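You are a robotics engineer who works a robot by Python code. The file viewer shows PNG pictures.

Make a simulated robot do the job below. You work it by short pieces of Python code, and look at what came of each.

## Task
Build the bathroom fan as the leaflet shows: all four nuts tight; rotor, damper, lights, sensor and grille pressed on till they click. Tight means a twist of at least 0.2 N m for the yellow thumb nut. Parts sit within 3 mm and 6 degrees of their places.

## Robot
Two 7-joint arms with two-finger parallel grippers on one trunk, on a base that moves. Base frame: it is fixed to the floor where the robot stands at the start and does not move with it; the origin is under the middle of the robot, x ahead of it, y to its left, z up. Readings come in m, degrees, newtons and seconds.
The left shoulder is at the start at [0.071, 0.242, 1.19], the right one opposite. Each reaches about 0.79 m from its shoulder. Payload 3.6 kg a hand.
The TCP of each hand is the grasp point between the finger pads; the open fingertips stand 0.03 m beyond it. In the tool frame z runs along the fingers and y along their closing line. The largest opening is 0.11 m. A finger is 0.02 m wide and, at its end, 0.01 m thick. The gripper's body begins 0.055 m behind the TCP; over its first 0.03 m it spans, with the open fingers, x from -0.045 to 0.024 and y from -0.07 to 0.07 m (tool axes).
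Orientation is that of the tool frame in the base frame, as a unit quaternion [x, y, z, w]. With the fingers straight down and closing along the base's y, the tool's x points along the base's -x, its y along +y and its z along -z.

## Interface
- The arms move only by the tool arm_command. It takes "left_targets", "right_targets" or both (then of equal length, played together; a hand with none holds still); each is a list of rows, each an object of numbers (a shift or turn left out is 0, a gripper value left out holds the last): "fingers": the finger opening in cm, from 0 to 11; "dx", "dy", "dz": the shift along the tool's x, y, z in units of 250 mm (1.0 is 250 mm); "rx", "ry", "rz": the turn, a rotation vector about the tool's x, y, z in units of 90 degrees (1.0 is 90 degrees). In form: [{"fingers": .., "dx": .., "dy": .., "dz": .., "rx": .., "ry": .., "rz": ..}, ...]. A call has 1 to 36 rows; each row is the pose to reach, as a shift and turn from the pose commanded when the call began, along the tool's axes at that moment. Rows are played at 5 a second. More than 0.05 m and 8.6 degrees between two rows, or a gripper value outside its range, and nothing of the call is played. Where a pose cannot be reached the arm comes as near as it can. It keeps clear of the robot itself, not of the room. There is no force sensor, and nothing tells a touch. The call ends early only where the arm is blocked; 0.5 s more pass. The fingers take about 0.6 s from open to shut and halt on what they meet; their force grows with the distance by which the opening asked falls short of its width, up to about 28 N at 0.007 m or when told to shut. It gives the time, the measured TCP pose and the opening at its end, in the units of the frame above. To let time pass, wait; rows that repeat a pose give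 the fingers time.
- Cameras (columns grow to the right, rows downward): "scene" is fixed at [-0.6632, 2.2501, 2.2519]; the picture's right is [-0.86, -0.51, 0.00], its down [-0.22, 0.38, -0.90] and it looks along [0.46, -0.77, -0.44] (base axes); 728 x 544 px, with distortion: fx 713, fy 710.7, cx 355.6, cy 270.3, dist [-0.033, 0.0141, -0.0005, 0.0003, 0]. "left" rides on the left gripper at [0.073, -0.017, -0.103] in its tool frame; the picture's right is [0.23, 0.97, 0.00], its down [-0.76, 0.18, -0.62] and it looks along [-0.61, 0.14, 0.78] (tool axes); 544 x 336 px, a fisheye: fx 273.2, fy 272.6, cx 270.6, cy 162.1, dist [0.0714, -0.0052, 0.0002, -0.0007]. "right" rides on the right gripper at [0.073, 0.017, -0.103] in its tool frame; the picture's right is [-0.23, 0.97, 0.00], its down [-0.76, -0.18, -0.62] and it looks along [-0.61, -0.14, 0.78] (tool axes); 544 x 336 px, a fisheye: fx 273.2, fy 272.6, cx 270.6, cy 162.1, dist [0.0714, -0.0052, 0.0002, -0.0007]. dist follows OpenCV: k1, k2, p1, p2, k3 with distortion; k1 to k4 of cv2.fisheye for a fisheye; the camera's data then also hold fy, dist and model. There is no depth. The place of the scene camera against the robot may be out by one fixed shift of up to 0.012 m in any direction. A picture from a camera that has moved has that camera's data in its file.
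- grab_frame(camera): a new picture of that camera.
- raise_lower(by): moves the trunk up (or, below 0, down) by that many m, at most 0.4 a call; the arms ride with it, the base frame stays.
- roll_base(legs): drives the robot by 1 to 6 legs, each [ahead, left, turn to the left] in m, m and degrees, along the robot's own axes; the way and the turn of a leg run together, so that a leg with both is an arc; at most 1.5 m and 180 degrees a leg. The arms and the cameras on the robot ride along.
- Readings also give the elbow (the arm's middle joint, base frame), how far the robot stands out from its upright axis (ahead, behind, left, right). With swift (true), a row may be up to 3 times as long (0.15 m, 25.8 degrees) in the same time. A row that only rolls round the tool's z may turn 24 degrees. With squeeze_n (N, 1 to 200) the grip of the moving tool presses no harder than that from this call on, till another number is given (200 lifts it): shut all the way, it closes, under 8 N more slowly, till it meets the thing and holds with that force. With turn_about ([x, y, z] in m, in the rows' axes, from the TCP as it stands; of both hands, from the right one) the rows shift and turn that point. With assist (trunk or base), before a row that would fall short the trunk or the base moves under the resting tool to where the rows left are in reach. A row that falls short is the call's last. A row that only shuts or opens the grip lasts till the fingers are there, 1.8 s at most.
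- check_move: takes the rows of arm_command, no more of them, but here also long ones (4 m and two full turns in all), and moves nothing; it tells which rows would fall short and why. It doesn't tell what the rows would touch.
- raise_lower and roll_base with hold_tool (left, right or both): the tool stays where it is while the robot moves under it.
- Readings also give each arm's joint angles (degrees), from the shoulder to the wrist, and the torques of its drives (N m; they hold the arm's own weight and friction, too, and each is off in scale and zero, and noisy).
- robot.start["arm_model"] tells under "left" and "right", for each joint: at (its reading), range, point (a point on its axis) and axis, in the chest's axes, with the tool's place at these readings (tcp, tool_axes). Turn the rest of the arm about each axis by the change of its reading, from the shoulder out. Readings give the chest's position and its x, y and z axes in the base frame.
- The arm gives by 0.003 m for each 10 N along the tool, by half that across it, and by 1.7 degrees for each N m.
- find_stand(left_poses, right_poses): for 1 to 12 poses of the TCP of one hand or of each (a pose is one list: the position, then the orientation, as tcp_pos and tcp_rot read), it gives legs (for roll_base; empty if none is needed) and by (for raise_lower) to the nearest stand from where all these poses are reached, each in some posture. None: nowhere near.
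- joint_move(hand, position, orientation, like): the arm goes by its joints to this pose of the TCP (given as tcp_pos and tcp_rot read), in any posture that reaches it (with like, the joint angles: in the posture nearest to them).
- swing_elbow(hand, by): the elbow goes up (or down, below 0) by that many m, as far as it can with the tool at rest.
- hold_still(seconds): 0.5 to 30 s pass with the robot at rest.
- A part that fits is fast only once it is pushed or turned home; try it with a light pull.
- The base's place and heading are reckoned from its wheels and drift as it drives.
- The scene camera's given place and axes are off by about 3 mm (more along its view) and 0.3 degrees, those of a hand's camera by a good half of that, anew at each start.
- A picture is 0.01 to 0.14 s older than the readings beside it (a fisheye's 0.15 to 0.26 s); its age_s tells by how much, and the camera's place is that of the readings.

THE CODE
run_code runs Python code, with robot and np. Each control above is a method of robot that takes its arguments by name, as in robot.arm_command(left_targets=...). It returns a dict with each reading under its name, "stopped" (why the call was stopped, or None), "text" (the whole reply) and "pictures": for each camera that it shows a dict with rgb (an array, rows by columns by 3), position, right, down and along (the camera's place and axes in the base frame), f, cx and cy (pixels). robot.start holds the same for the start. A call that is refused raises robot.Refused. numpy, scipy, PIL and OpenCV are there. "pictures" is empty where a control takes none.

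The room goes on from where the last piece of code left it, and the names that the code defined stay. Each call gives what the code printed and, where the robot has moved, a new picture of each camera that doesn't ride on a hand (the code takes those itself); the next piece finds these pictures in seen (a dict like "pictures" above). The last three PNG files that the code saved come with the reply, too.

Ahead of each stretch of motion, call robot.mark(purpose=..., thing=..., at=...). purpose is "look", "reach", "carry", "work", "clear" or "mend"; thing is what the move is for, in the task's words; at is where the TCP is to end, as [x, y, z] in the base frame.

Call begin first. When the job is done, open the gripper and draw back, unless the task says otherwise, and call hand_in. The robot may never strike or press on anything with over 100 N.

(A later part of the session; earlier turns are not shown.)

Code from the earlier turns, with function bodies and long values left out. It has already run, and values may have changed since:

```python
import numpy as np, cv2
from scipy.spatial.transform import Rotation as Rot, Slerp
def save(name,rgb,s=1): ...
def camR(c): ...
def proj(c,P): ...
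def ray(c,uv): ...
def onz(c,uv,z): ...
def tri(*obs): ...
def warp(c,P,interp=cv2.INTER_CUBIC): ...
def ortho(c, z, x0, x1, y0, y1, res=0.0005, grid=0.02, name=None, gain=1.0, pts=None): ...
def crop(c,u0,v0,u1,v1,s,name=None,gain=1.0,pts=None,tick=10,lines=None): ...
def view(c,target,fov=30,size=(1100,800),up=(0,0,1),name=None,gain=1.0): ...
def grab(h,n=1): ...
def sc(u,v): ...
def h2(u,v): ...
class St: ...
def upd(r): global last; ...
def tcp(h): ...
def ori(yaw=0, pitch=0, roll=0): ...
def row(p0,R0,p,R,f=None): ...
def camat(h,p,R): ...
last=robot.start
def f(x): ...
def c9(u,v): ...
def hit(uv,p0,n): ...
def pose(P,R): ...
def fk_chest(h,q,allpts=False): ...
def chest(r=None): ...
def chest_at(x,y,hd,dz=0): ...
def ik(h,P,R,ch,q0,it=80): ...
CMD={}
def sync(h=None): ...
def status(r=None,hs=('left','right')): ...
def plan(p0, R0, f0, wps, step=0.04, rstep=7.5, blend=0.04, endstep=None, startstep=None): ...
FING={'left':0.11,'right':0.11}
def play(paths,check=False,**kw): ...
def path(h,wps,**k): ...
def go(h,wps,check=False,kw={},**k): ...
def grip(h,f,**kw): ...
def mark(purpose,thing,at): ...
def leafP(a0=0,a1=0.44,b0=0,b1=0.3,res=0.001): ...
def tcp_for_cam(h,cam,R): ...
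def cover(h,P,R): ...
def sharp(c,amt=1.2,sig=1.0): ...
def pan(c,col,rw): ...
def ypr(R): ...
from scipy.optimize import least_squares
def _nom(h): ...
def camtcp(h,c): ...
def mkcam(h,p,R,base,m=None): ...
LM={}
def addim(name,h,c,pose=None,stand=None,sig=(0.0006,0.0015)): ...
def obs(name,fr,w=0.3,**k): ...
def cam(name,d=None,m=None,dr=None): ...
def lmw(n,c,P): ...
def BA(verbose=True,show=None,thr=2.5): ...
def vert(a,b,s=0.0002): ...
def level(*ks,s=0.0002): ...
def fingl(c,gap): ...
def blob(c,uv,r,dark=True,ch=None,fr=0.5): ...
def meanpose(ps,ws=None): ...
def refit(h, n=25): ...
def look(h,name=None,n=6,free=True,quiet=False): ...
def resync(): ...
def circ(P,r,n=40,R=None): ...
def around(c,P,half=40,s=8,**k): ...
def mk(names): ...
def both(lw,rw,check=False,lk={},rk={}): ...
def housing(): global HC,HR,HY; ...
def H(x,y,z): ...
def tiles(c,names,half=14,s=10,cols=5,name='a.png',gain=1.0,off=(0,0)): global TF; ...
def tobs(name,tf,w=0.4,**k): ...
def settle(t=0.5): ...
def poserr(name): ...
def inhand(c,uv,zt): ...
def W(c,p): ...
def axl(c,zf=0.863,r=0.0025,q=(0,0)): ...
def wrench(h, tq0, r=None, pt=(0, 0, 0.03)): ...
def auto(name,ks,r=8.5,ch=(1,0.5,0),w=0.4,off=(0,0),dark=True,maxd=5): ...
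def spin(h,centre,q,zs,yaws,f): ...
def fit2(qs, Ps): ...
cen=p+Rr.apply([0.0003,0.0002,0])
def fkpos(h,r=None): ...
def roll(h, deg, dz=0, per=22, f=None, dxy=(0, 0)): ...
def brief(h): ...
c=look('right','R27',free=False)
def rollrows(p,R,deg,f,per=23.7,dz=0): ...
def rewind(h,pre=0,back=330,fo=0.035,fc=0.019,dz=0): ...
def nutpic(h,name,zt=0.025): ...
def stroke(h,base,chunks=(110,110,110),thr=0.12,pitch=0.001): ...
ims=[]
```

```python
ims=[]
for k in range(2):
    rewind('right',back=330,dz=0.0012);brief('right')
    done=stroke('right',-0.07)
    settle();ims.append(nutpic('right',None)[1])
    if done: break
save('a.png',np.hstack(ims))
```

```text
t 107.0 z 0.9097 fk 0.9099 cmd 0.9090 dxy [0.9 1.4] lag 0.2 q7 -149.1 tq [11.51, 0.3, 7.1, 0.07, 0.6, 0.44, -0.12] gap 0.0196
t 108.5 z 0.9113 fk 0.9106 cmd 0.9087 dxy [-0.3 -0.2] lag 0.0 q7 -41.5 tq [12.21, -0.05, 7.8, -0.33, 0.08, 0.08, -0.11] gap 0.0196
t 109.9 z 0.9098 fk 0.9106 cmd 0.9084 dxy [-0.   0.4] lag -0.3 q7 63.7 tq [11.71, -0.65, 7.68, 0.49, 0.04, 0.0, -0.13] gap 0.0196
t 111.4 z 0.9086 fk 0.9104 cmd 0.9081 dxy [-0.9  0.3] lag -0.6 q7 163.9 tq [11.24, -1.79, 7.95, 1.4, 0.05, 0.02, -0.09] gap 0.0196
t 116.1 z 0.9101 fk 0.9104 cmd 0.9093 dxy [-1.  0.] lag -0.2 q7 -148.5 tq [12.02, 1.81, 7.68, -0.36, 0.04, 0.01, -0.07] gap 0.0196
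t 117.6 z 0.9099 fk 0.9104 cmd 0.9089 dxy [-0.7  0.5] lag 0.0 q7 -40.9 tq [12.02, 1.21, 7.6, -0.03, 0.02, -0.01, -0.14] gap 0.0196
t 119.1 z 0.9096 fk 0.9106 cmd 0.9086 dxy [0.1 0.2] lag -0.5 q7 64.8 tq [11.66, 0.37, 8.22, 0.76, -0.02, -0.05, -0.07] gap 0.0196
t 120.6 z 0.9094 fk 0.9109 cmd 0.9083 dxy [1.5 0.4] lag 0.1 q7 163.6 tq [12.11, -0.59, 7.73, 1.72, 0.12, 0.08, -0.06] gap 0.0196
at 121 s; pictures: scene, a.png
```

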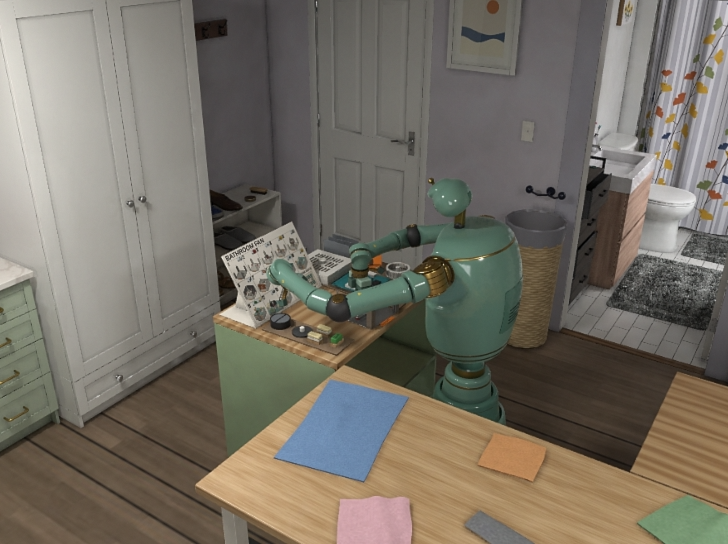

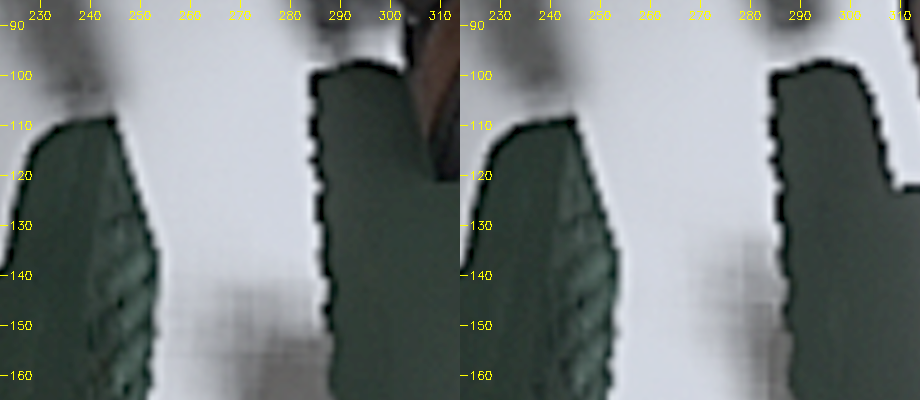

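```python
status()
c=look('right','R28',free=False);cl=look('left','L11');S4=grab('scene',8)
save('a.png',c['rgb'],2);crop(sharp(cl),60,0,400,215,4,name='b.png',pts=mk('sRt sLt pFRt pFLt pBRt pBLt'),gain=1.2,tick=20)
crop(sharp(S4),270,230,440,350,7,name='c.png',gain=1.2)
```

```text
t 121.1 stopped: None
left [0.6545 0.3628 1.0214] yaw/pitch/roll [-102.14   41.99   -0.14] gap 0.1104 q [78.5, 49.3, -61.7, 71.8, 152.2, -112.3, -43.4] tq [15.69, 2.55, 6.43, 2.52, 0.65, 0.49, 0.06] elbow [0.3986, 0.5478, 1.1286]
right [0.5795 0.1044 0.9098] yaw/pitch/roll [56.05  0.15 -0.05] gap 0.0196 q [80.3, 8.0, -83.6, 85.8, -144.9, 112.8, 163.7] tq [11.87, -0.79, 7.52, 1.33, 0.04, 0.03, -0.1] elbow [0.4876, -0.1714, 1.0958]
right R28 pose [0.5796 0.1051 0.9101] [56.02  0.14 -0.05] meas-cmd mm [1.2 0.8 1.7] deg [ 0.14 -0.04  0.02] gap 0.0196
left L11 pose [0.653  0.3624 1.0215] [-102.09   42.04   -0.17] meas-cmd mm [0.8 0.4 0.3] deg [ 0.01  0.01 -0.04] gap 0.1104
at 121 s; pictures: a.png, b.png, c.png
```

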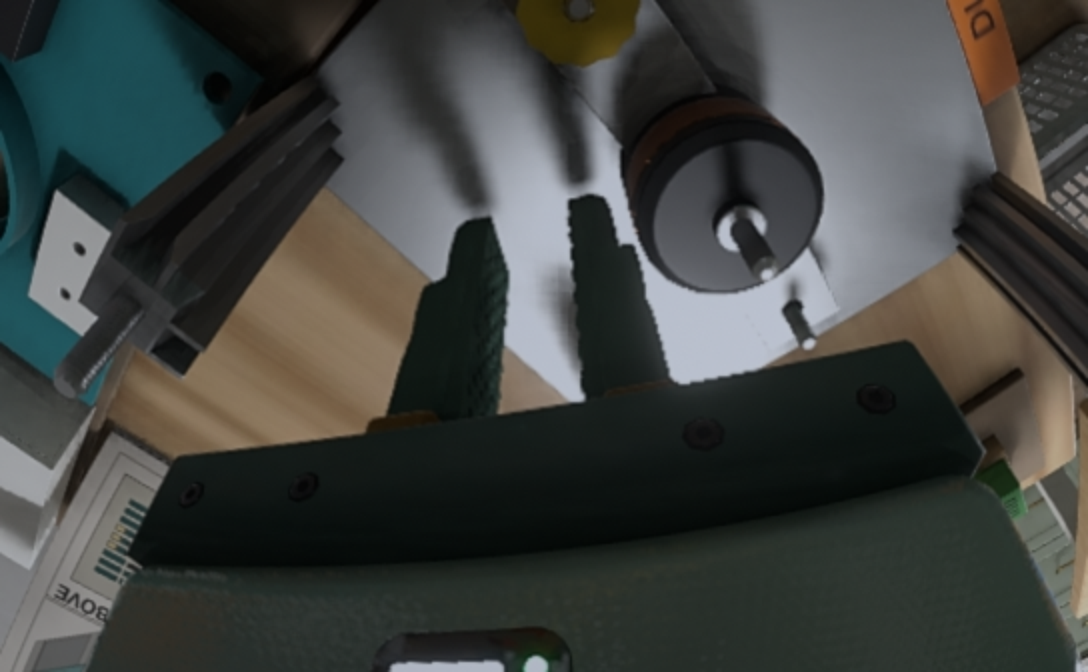

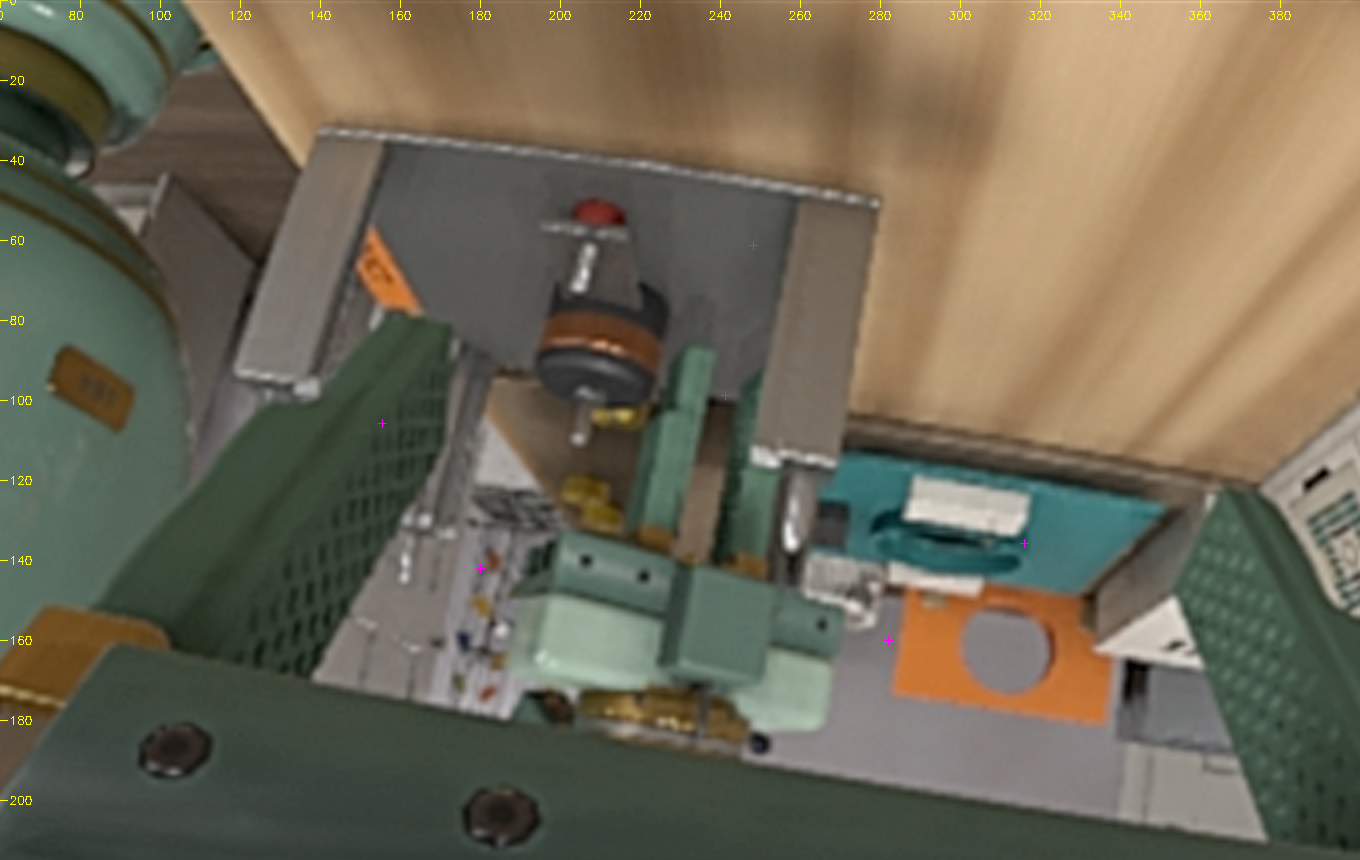

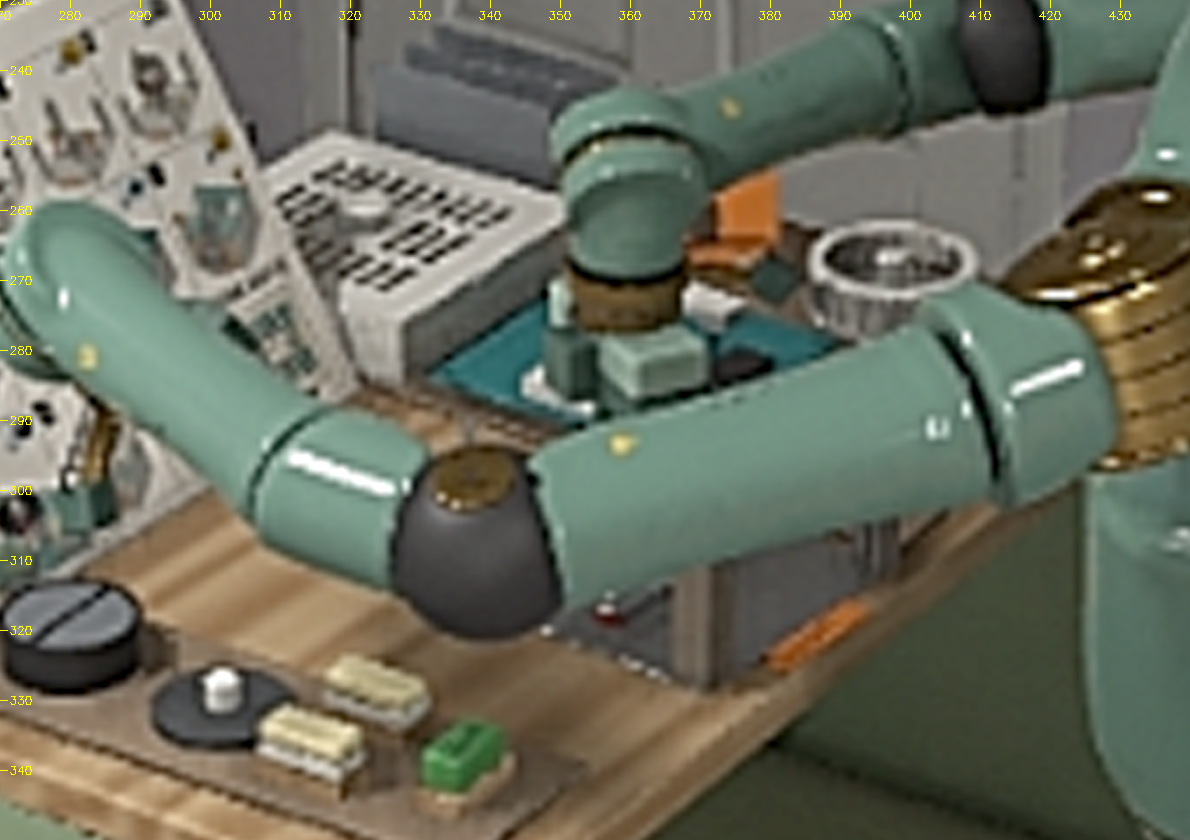

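```python
HC0,HY0=HC.copy(),HY
HM={'pFRt':(-0.0805,-0.0805,0.971),'pFLt':(-0.0805,0.0805,0.971),'pBRt':(0.0805,-0.0805,0.971),'pBLt':(0.0805,0.0805,0.971),'sRt':(0,-0.058,0.8935),'sLt':(0,0.058,0.8935),'shaft':(0,0,0.9237)}
for k in HM: print(k,HR.inv().apply(LM[k]-HC))
def fitpose(model,ob,x0,freez=False,sz=0.001):
    # ob: (camera, name or model point, pixel); x0: x, y, yaw
    def f(x):
        R=Rot.from_euler('z',x[2],degrees=True)
        return np.r_[np.concatenate([proj(c,R.apply(model[k] if isinstance(k,str) else k)+[x[0],x[1],x[3]])-np.array(uv) for c,k,uv in ob]),x[3]/(sz if freez else 1e-6)*0.5]
    s=least_squares(f,np.r_[x0,0],x_scale=[.001,.001,1,.001],loss='soft_l1');print('pose',s.x,'res',np.round(s.fun[:-1].reshape(-1,2),1).tolist());return s.x
def seth(x):
    global HC,HY,HR
    HC=np.array([x[0],x[1],0]);HY=x[2];HR=Rot.from_euler('z',HY,degrees=True)
def fr(f,u,v): return (f[0]+u/f[2],f[1]+v/f[2])
fL=(60,0,4)
x=fitpose(HM,[(c,'shaft',h2(766,271)),(c,'sLt',h2(808,343)),(c,'sRt',h2(580,10)),(c,'pBRt',h2(68,383)),(cl,'shaft',fr(fL,579,440)),(cl,'pBLt',fr(fL,792,548)),(cl,'pFRt',fr(fL,405,580)),(cl,'sLt',fr(fL,579,289))],[0.53,0.12,-5],freez=True)
seth(x)
print(HC-HC0,HY-HY0)
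sq=lambda r,z:[H(a*r,b*r,z) for a,b in[(-1,-1),(-1,1),(1,1),(1,-1),(-1,-1)]]
crop(c,0,0,544,230,2.5,name='a.png',gain=1.8,tick=20,lines=[sq(0.09,0.863),sq(0.09,0.949)],pts=[H(*v) for v in HM.values()])
crop(sharp(cl),100,20,320,160,6,name='b.png',gain=1.2,tick=20,lines=[sq(0.09,0.863),sq(0.09,0.949)],pts=[H(*v) for v in HM.values()])
print(np.array(sq(0.09,0.863)))
```

```text
pFRt [-0.0809 -0.0806  0.971 ]
pFLt [-0.0802  0.0797  0.9709]
pBRt [ 0.0801 -0.0794  0.9708]
pBLt [0.0814 0.0804 0.9711]
sRt [ 0.     -0.0572  0.8927]
sLt [0.0004 0.0586 0.8927]
shaft [-0.013  -0.2228  0.925 ]
pose [ 0.535   0.1277 -7.9057 -0.0015] res [[-0.2, -0.0], [0.2, -0.5], [2.2, -1.3], [-1.0, 4.9], [1.3, -2.0], [0.8, -3.4], [0.4, -1.7], [0.8, -1.6]]
[-0.0554 -0.0336  0.    ] 3.939819607141545
[[0.4335 0.0509 0.863 ]
 [0.4583 0.2292 0.863 ]
 [0.6366 0.2045 0.863 ]
 [0.6118 0.0262 0.863 ]
 [0.4335 0.0509 0.863 ]]
at 121 s; pictures: a.png, b.png
```

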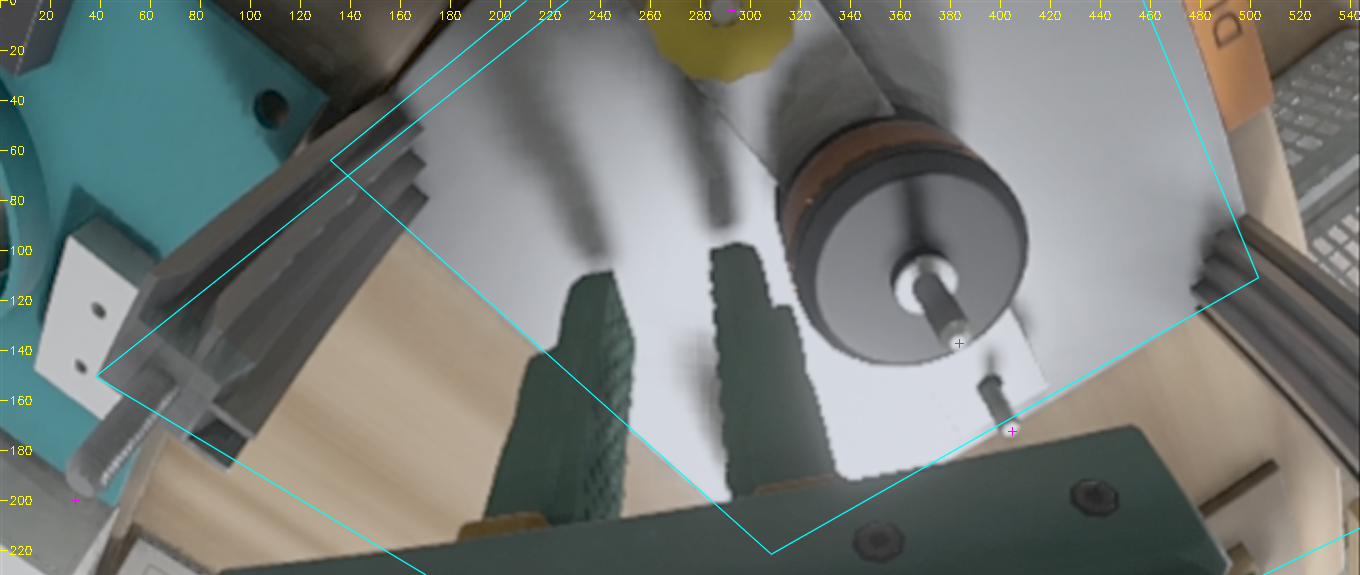

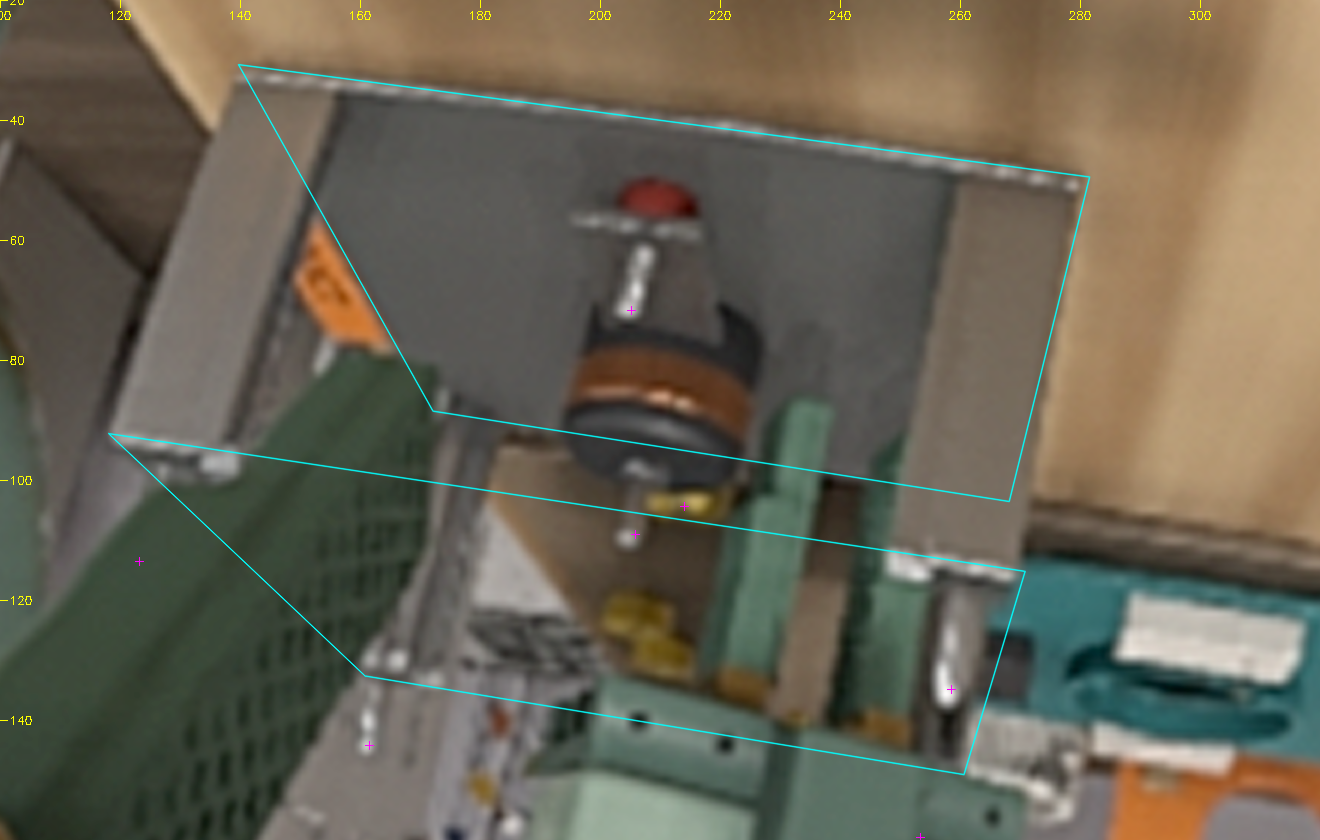

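```python
p0,R0_=CMD['right']
yw=HY+90;Pm=H(0,0,0.913)
wp=[(p0+[0.002,-0.002,0.06],None,0.03),(Pm+[0,0,0.055],ori(yw),0.066),(Pm+[0,0,0.02],ori(yw),0.066)]
t=go('right',wp,check=True)
if 'every row' in t:
    mark('mend','fan housing',Pm)
    go('right',wp,blend=0.02);settle();status(hs=['right'])
    c=look('right','R29')
    crop(c,100,0,444,215,3.5,name='a.png',gain=1.5,tick=20,lines=[circ(H(0,0,0.902),0.021)]+fingl(c,0.066),pts=[H(*v) for v in HM.values()])
```

```text
every row is in reach
t 124.6 stopped: None
right [0.5331 0.1295 0.9331] yaw/pitch/roll [81.97 -0.16  0.01] gap 0.066 q [84.8, 5.9, -87.3, 93.5, -140.1, 112.6, 148.4] tq [11.05, -1.07, 8.0, 1.24, 0.04, 0.03, -0.07] elbow [0.4896, -0.1558, 1.1184]
right R29 pose [0.5343 0.1284 0.9335] [82.02 -0.06  0.02] meas-cmd mm [-1.2  1.3  0.8] deg [-0.12 -0.01 -0.16] gap 0.066
at 125 s; pictures: scene, a.png
```

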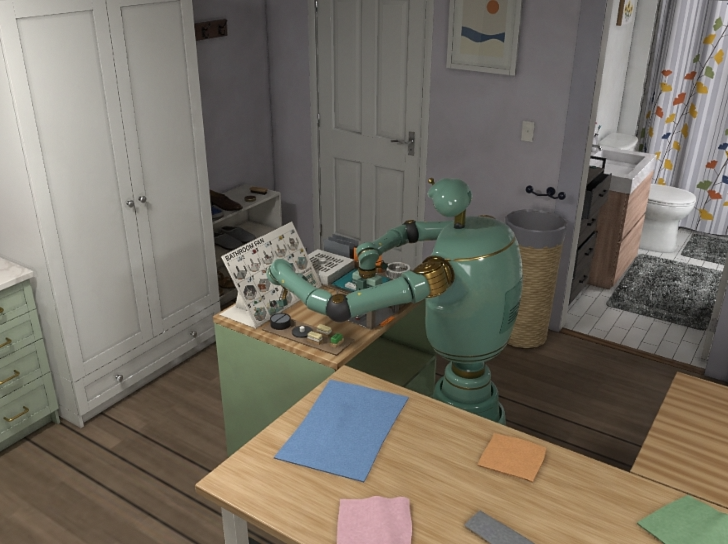

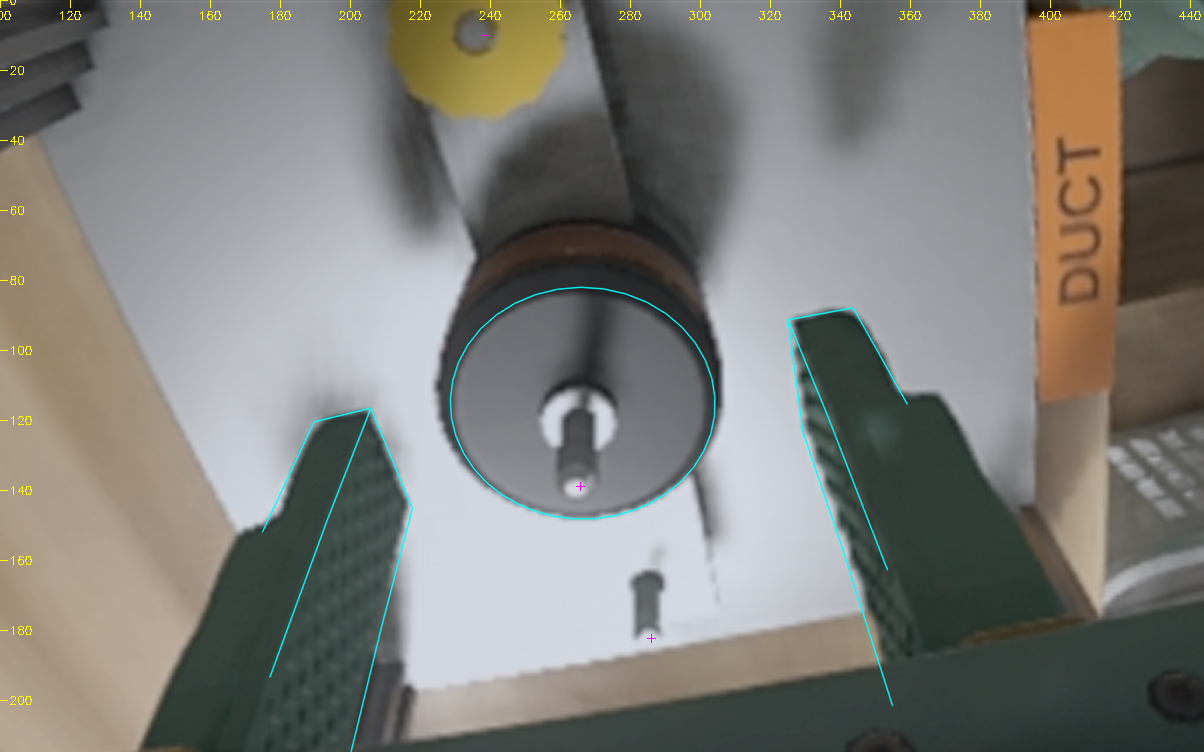

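```python
Pm=H(0,0,0.910)+[0.001,-0.001,0]
go('right',[(Pm,None,0.058)],step=0.02);TQ0=last['right_joint torques']
grip('right',0.034)
Pt=np.array([0.590,0.158,0.9105])
mark('mend','fan housing',Pt)
go('right',[(Pt,ori(yw-4))],step=0.012);settle();status(hs=['right']);print(wrench('right',TQ0))
c=look('right','R30',free=False);cl=look('left','L12')
seth([0.588,0.157,-12])
crop(c,100,0,444,215,3.5,name='a.png',gain=1.5,tick=20,pts=[H(*v) for v in HM.values()])
crop(sharp(cl),130,0,350,160,6,name='b.png',gain=1.2,tick=20,lines=[sq(0.09,0.863),sq(0.09,0.949)],pts=[H(*v) for v in HM.values()])
```

```text
t 129.2 stopped: None
right [0.5875 0.1571 0.9105] yaw/pitch/roll [78.39 -0.37 -0.45] gap 0.0453 q [83.7, -2.4, -87.3, 72.4, -138.9, 108.2, 141.7] tq [13.43, -0.76, 9.01, 0.63, -1.03, -1.0, 0.11] elbow [0.4874, -0.1114, 1.1135]
[-5.5507 -2.4196 -0.5656]
right R30 pose [0.5878 0.1576 0.9101] [78.4  -0.36 -0.48] meas-cmd mm [-2.2 -0.4 -0.4] deg [-0.26  0.55  0.3 ] gap 0.0453
left L12 pose [0.6523 0.3619 1.0217] [-102.11   42.03   -0.25] meas-cmd mm [-0.5 -0.7  0.5] deg [ 0.01 -0.09  0.01] gap 0.1104
at 129 s; pictures: scene, a.png, b.png
```

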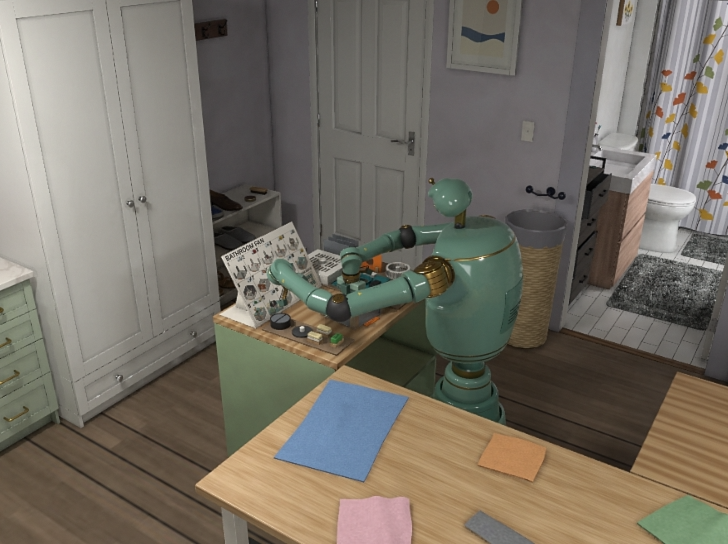

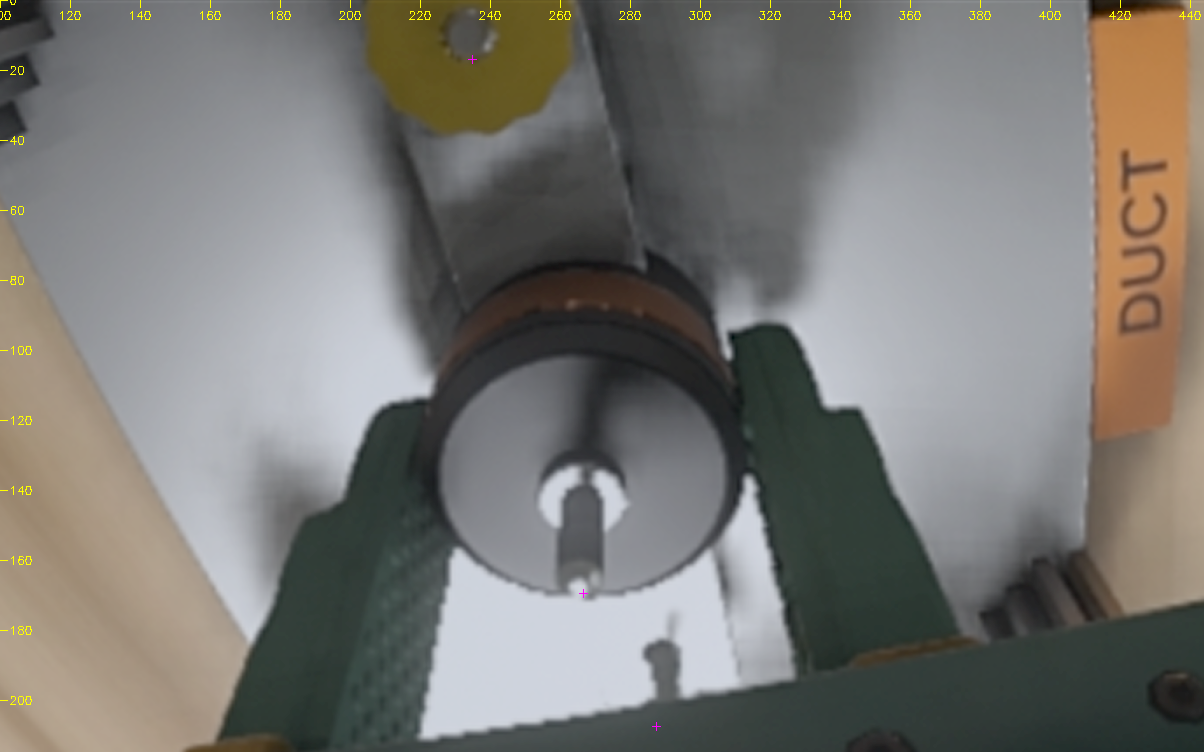

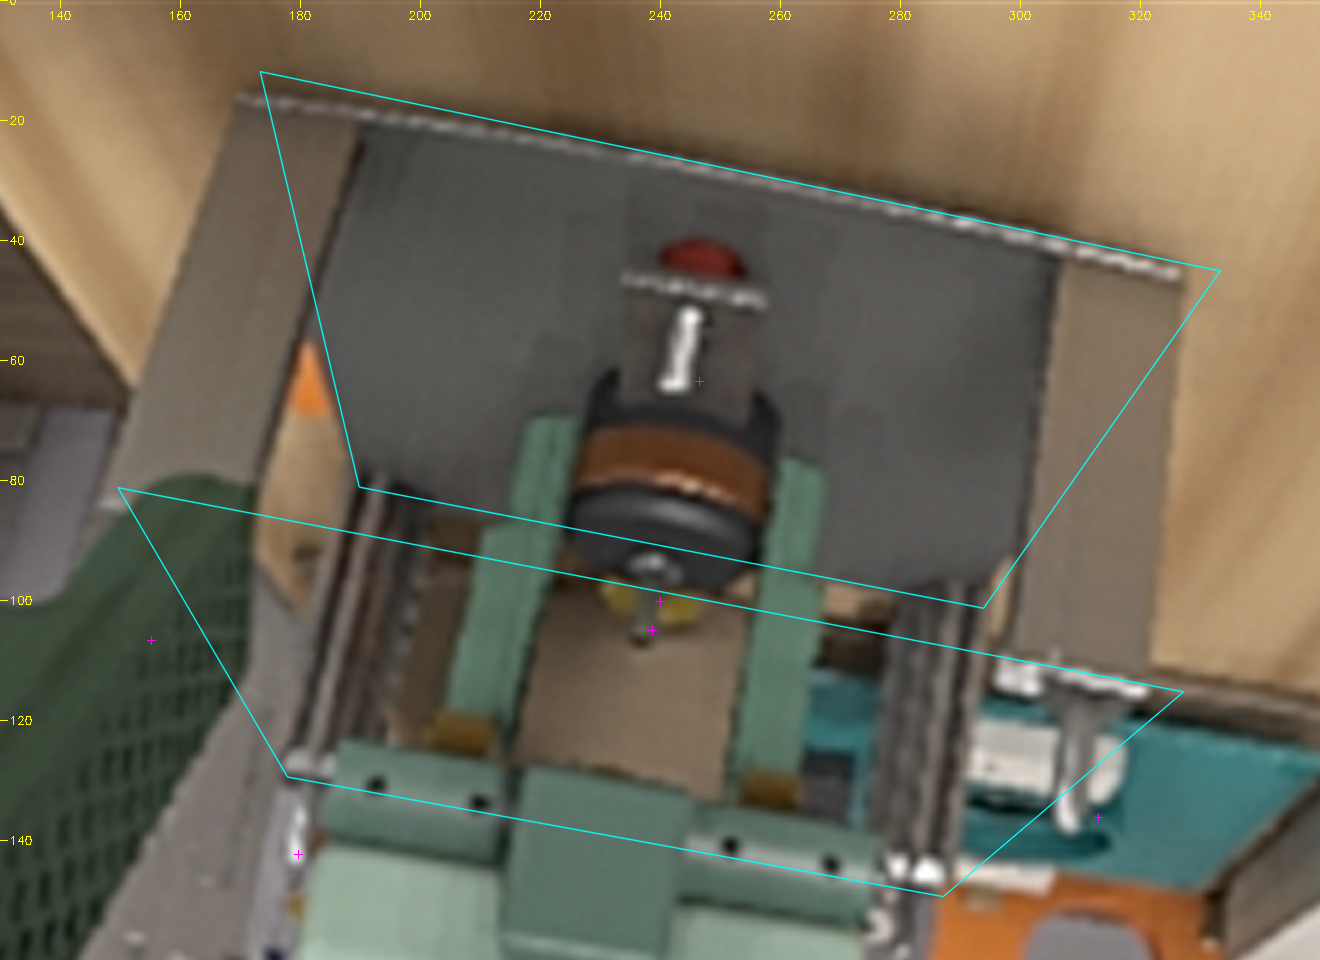

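```python
fL=(130,0,6)
x=fitpose(HM,[(c,'shaft',(265.7,168.0)),(c,'sRt',(233.7,9.4)),(cl,'pBLt',fr(fL,1069,829)),(cl,'pFRt',fr(fL,296,860)),(cl,'sLt',fr(fL,674,386))],[0.588,0.157,-10],freez=True)
seth(x);Ps=onz(c,(233.7,9.4),0.8935);print(Ps,H(*HM['sRt']))
p0,R0_=CMD['right'];p0=p0+[-0.002,-0.001,0]
mark('reach','yellow thumb nut',np.r_[Ps[:2],0.910])
play({'right':[(p0,R0_,0.034),(p0,R0_,0.060)]})
Ph=np.r_[Ps[:2],0.933]
rows=path('right',[(p0+[0,0,0.055],),(Ph+[0,0,0.03],None,0.038)],blend=0.015,endstep=0.02)
rows+=rollrows(rows[-1][0],R0_,-308,0.038)
rows+=plan(rows[-1][0],rows[-1][1],0.038,[(Ph,)],step=0.025)
play({'right':rows});settle();status(hs=['right'])
c=look('right','R31')
around(sharp(c),W(c,[0,0,0.035]),half=(65,45),s=8,name='a.png',gain=1.5,pts=[Ps],lines=axl(c,zf=0.8925,r=0.013));
```

```text
pose [  0.5858   0.1543 -10.9394   0.0023] res [[2.9, -1.6], [-0.2, 0.7], [1.2, -0.1], [0.4, 1.0], [1.3, 1.7]]
[0.5749 0.0972 0.8935] [0.5748 0.0973 0.8935]
t 134.8 stopped: None
right [0.5767 0.0981 0.9324] yaw/pitch/roll [26.24  0.16 -0.2 ] gap 0.0385 q [107.6, 6.1, -114.1, 89.2, -102.1, 79.4, -149.5] tq [11.89, 1.99, 7.56, -0.71, 0.04, 0.02, -0.08] elbow [0.4982, -0.1633, 1.2289]
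right R31 pose [0.5757 0.0977 0.933 ] [26.15  0.11 -0.1 ] meas-cmd mm [1.5 0.9 0. ] deg [ 0.26 -0.1   0.1 ] gap 0.0385
frame (203, 69, 8)
at 135 s; pictures: scene, a.png
```

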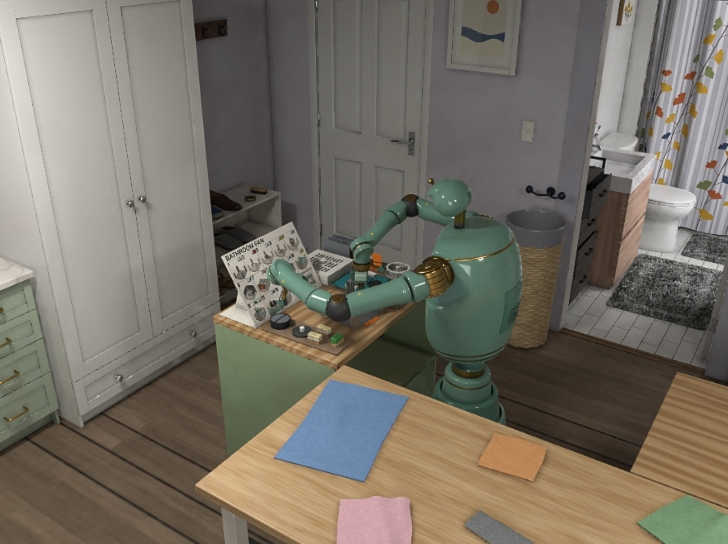

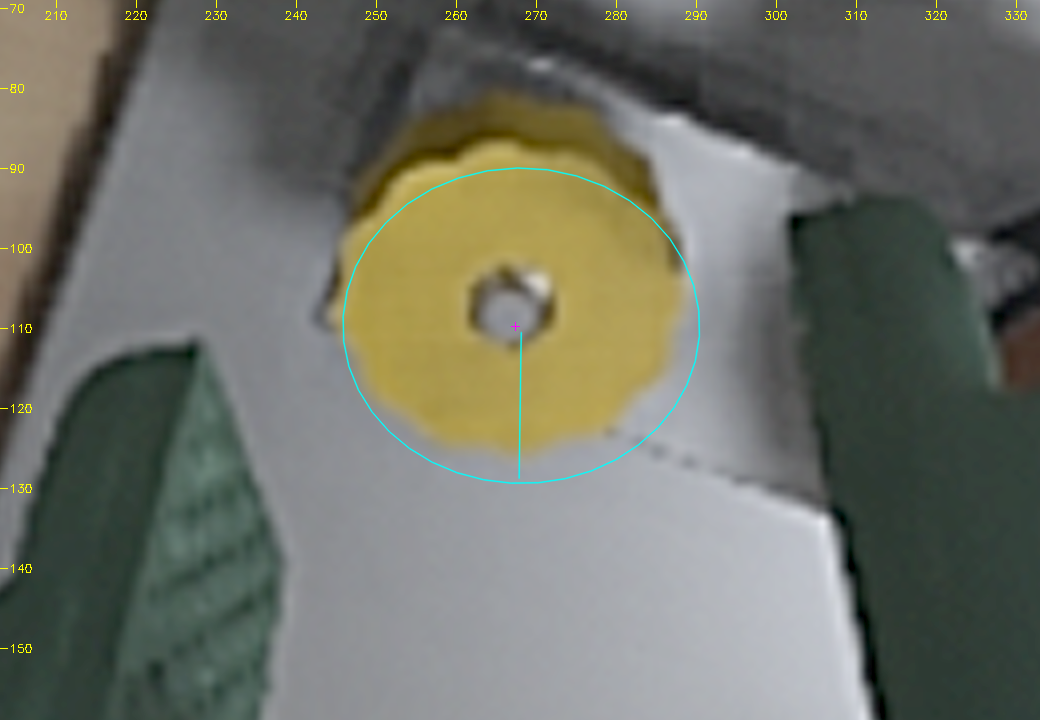

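```python
Pn=onz(c,(266.7,108.5),0.8935);d=Pn-c['tp'];print(Pn,d)
p=CMD['right'][0]+[d[0],d[1],0]*np.array(1.0)+(c['tp']-CMD['right'][0])*[0.5,0.5,0];p[2]=0.9097
mark('work','yellow thumb nut',p)
go('right',[(p,None,0.036)],step=0.015);grip('right',0.019);brief('right')
def held(h): return 0.0228<last[h+'_finger_gap']<0.0275
ims=[]
if held('right'):
    done=stroke('right',-0.07);settle();ims.append(nutpic('right',None)[1])
    if not done:
        rewind('right',back=330,dz=0.0008);brief('right')
        if held('right'): done=stroke('right',-0.07)
        settle();ims.append(nutpic('right',None)[1])
    save('a.png',np.hstack(ims))
```

```text
[0.5742 0.0967 0.8935] [-0.0015 -0.0011 -0.0395]
t 136.4 z 0.9117 fk 0.9112 cmd 0.9097 dxy [1.2 0.4] lag 0.3 q7 -148.3 tq [12.21, 1.81, 8.3, -1.28, -0.15, -0.12, -0.14] gap 0.0249
t 137.9 z 0.9115 fk 0.9101 cmd 0.9094 dxy [1.6 0.9] lag -0.0 q7 -41.0 tq [10.87, 1.85, 6.98, 0.0, 0.16, 0.27, 0.02] gap 0.0249
t 139.3 z 0.9100 fk 0.9110 cmd 0.9091 dxy [-0.6 -0.2] lag 0.0 q7 63.1 tq [11.31, 2.05, 7.05, 0.62, -0.12, 0.41, 0.05] gap 0.0249
at 140 s; pictures: scene, a.png
```

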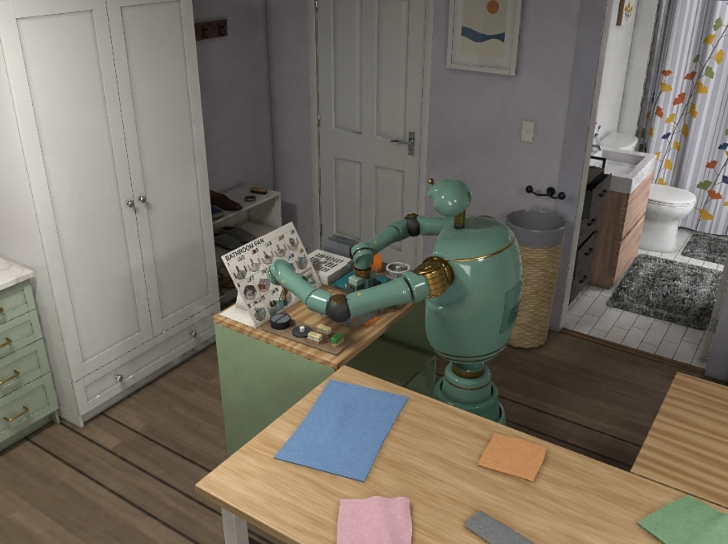

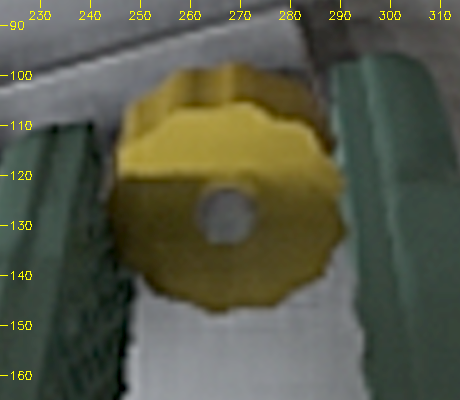

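```python
cl2=look('left','L13',quiet=True)
def cmp_left(a,b,name='b.png',box=(150,0,350,160),s=3.4):
    save(name,np.hstack([crop(sharp(a),*box,s,tick=20,gain=1.2),crop(sharp(b),*box,s,tick=20,gain=1.2)]))
brief('right')
FING['right']=0.015
ims=[nutpic('right',None)[1]]
for i in range(3):
    roll('right',22,per=11);brief('right');ims.append(nutpic('right',None)[1])
    if last['right_joint torques'][6]>0.25: break
save('a.png',np.hstack(ims[-3:]))
cmp_left(cl,look('left',None,quiet=True))
```

```text
t 139.8 z 0.9099 fk 0.9109 cmd 0.9091 dxy [-0.6 -0.2] lag -0.1 q7 63.2 tq [11.5, 2.18, 6.75, 0.46, -0.14, 0.38, 0.03] gap 0.0249
t 140.6 z 0.9113 fk 0.9114 cmd 0.9091 dxy [-0.9  1. ] lag 0.3 q7 82.3 tq [10.72, 1.59, 6.62, 0.21, -0.22, 0.33, 0.2] gap 0.0243
t 141.3 z 0.9101 fk 0.9109 cmd 0.9091 dxy [-0.1  0.1] lag -0.1 q7 102.8 tq [10.4, -0.69, 7.01, 0.89, 0.14, 0.31, 0.0] gap 0.0243
t 142.0 z 0.9100 fk 0.9103 cmd 0.9091 dxy [ 0.2 -0.2] lag 0.5 q7 121.8 tq [10.24, 0.63, 6.9, 1.72, 0.41, 0.59, 0.18] gap 0.0249
at 142 s; pictures: scene, a.png, b.png
```

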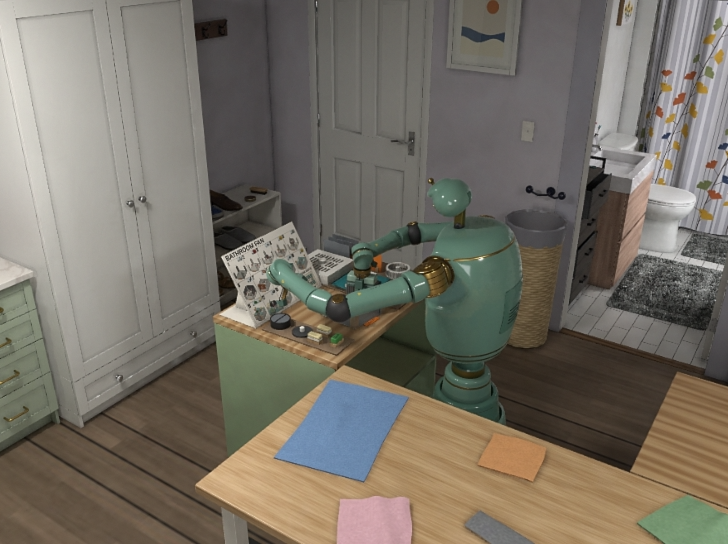

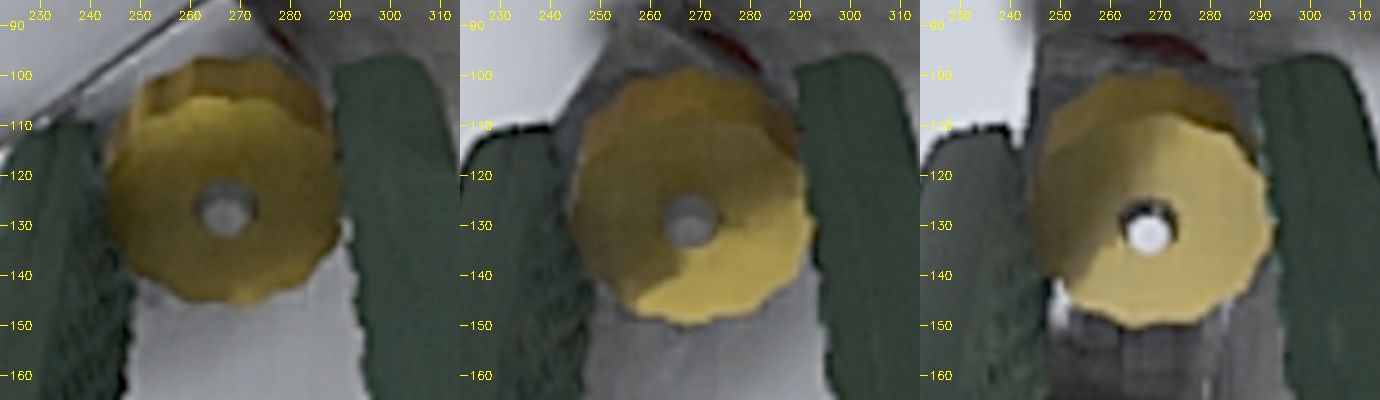

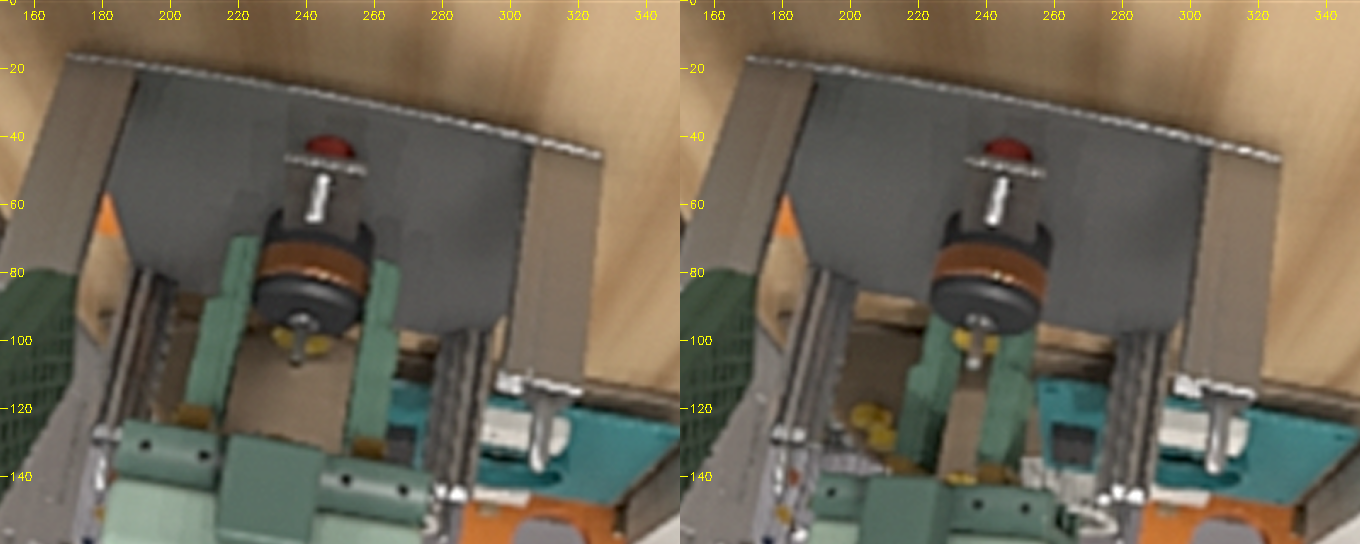

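```python
def lobes(c,cen_uv,zt,rgb=None,frame=None):
    q=inhand(c,cen_uv,zt);a=np.radians(np.arange(0,360,1.0));r=np.arange(0.010,0.0145,0.0001)
    A,Rr_=np.meshgrid(a,r);P=np.stack([q[0]+Rr_*np.cos(A),q[1]+Rr_*np.sin(A),np.full_like(A,zt)],-1)
    uv=proj(c,c['tp']+c['tR'].apply(P.reshape(-1,3))).reshape(A.shape+(2,))
    if frame is not None: uv=(uv-frame[:2])*frame[2]
    im=cv2.remap(c['rgb'] if rgb is None else rgb,uv[...,0].astype(np.float32),uv[...,1].astype(np.float32),cv2.INTER_CUBIC)
    return im
c=look('right',None,free=False,quiet=True)
out=[]
for im,cen in zip(ims,[(267.2,126.8),(266.8,126.0),(267.8,128.5),(267.8,129.8)]):
    u=lobes(c,cen,0.0185,im,(222,85,5));u=cv2.resize(u,None,fx=3.5,fy=3.5)
    for a in range(0,360,30): cv2.line(u,(int(a*3.5),0),(int(a*3.5),30),(0,255,255),1)
    out.append(u)
save('a.png',np.vstack(out))
```

```text
at 142 s; pictures: a.png
```

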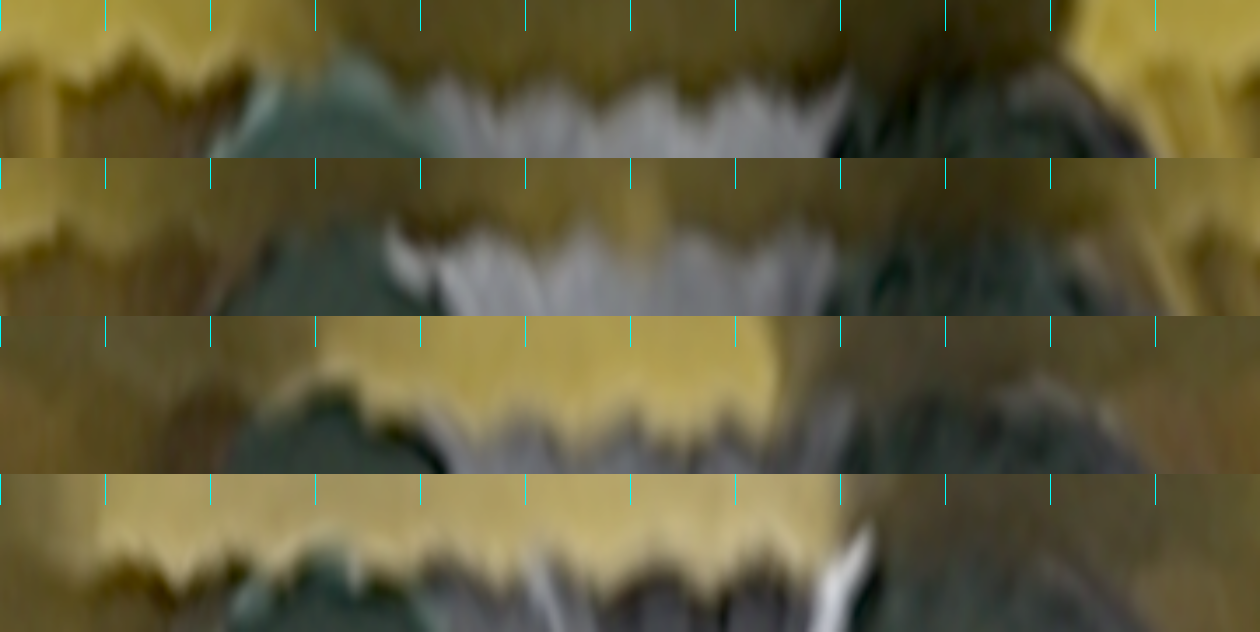

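```python
p0,R0_=CMD['right'];y0=ypr(R0_)[0];print(y0)
mark('clear','yellow thumb nut',p0+[0,0,0.08])
grip('right',0.036)
Ph=np.r_[LM['nut2'][:2],0.925]
wp=[(p0+[0,0,0.085],),(H(-0.005,-0.11,1.0),ori(y0+90),0.04),([0.50,-0.04,0.995],ori(y0+190)),(Ph+[0,0,0.045],ori(-3),0.044),(Ph,ori(-3))]
mark('reach','second yellow thumb nut',Ph)
go('right',wp,rstep=20,kw=dict(swift=True));settle();status(hs=['right'])
c=look('right','R32');cl=look('left','L14')
crop(sharp(c),80,30,400,215,4,name='a.png',pts=mk('nut3 nut2'),gain=1.3,tick=20)
crop(sharp(cl),130,0,350,160,6,name='b.png',gain=1.2,tick=20,pts=[H(*v) for v in HM.values()])
```

```text
100.09
t 147.2 stopped: None
right [ 0.4642 -0.1012  0.925 ] yaw/pitch/roll [-2.98  0.12  0.23] gap 0.0449 q [110.4, 46.6, -120.8, 133.1, -122.3, 81.1, -114.0] tq [8.77, -0.3, 6.6, 0.63, 0.02, 0.02, -0.1] elbow [0.4154, -0.3633, 1.2256]
right R32 pose [ 0.4643 -0.1016  0.9253] [-3.    0.07  0.08] meas-cmd mm [0.1 0.8 0.5] deg [-0.14 -0.11 -0.  ] gap 0.0449
left L14 pose [0.653  0.3624 1.0217] [-102.09   42.03   -0.25] meas-cmd mm [0.5 0.2 0.7] deg [ 0.01 -0.07  0.04] gap 0.1104
at 147 s; pictures: scene, a.png, b.png
```

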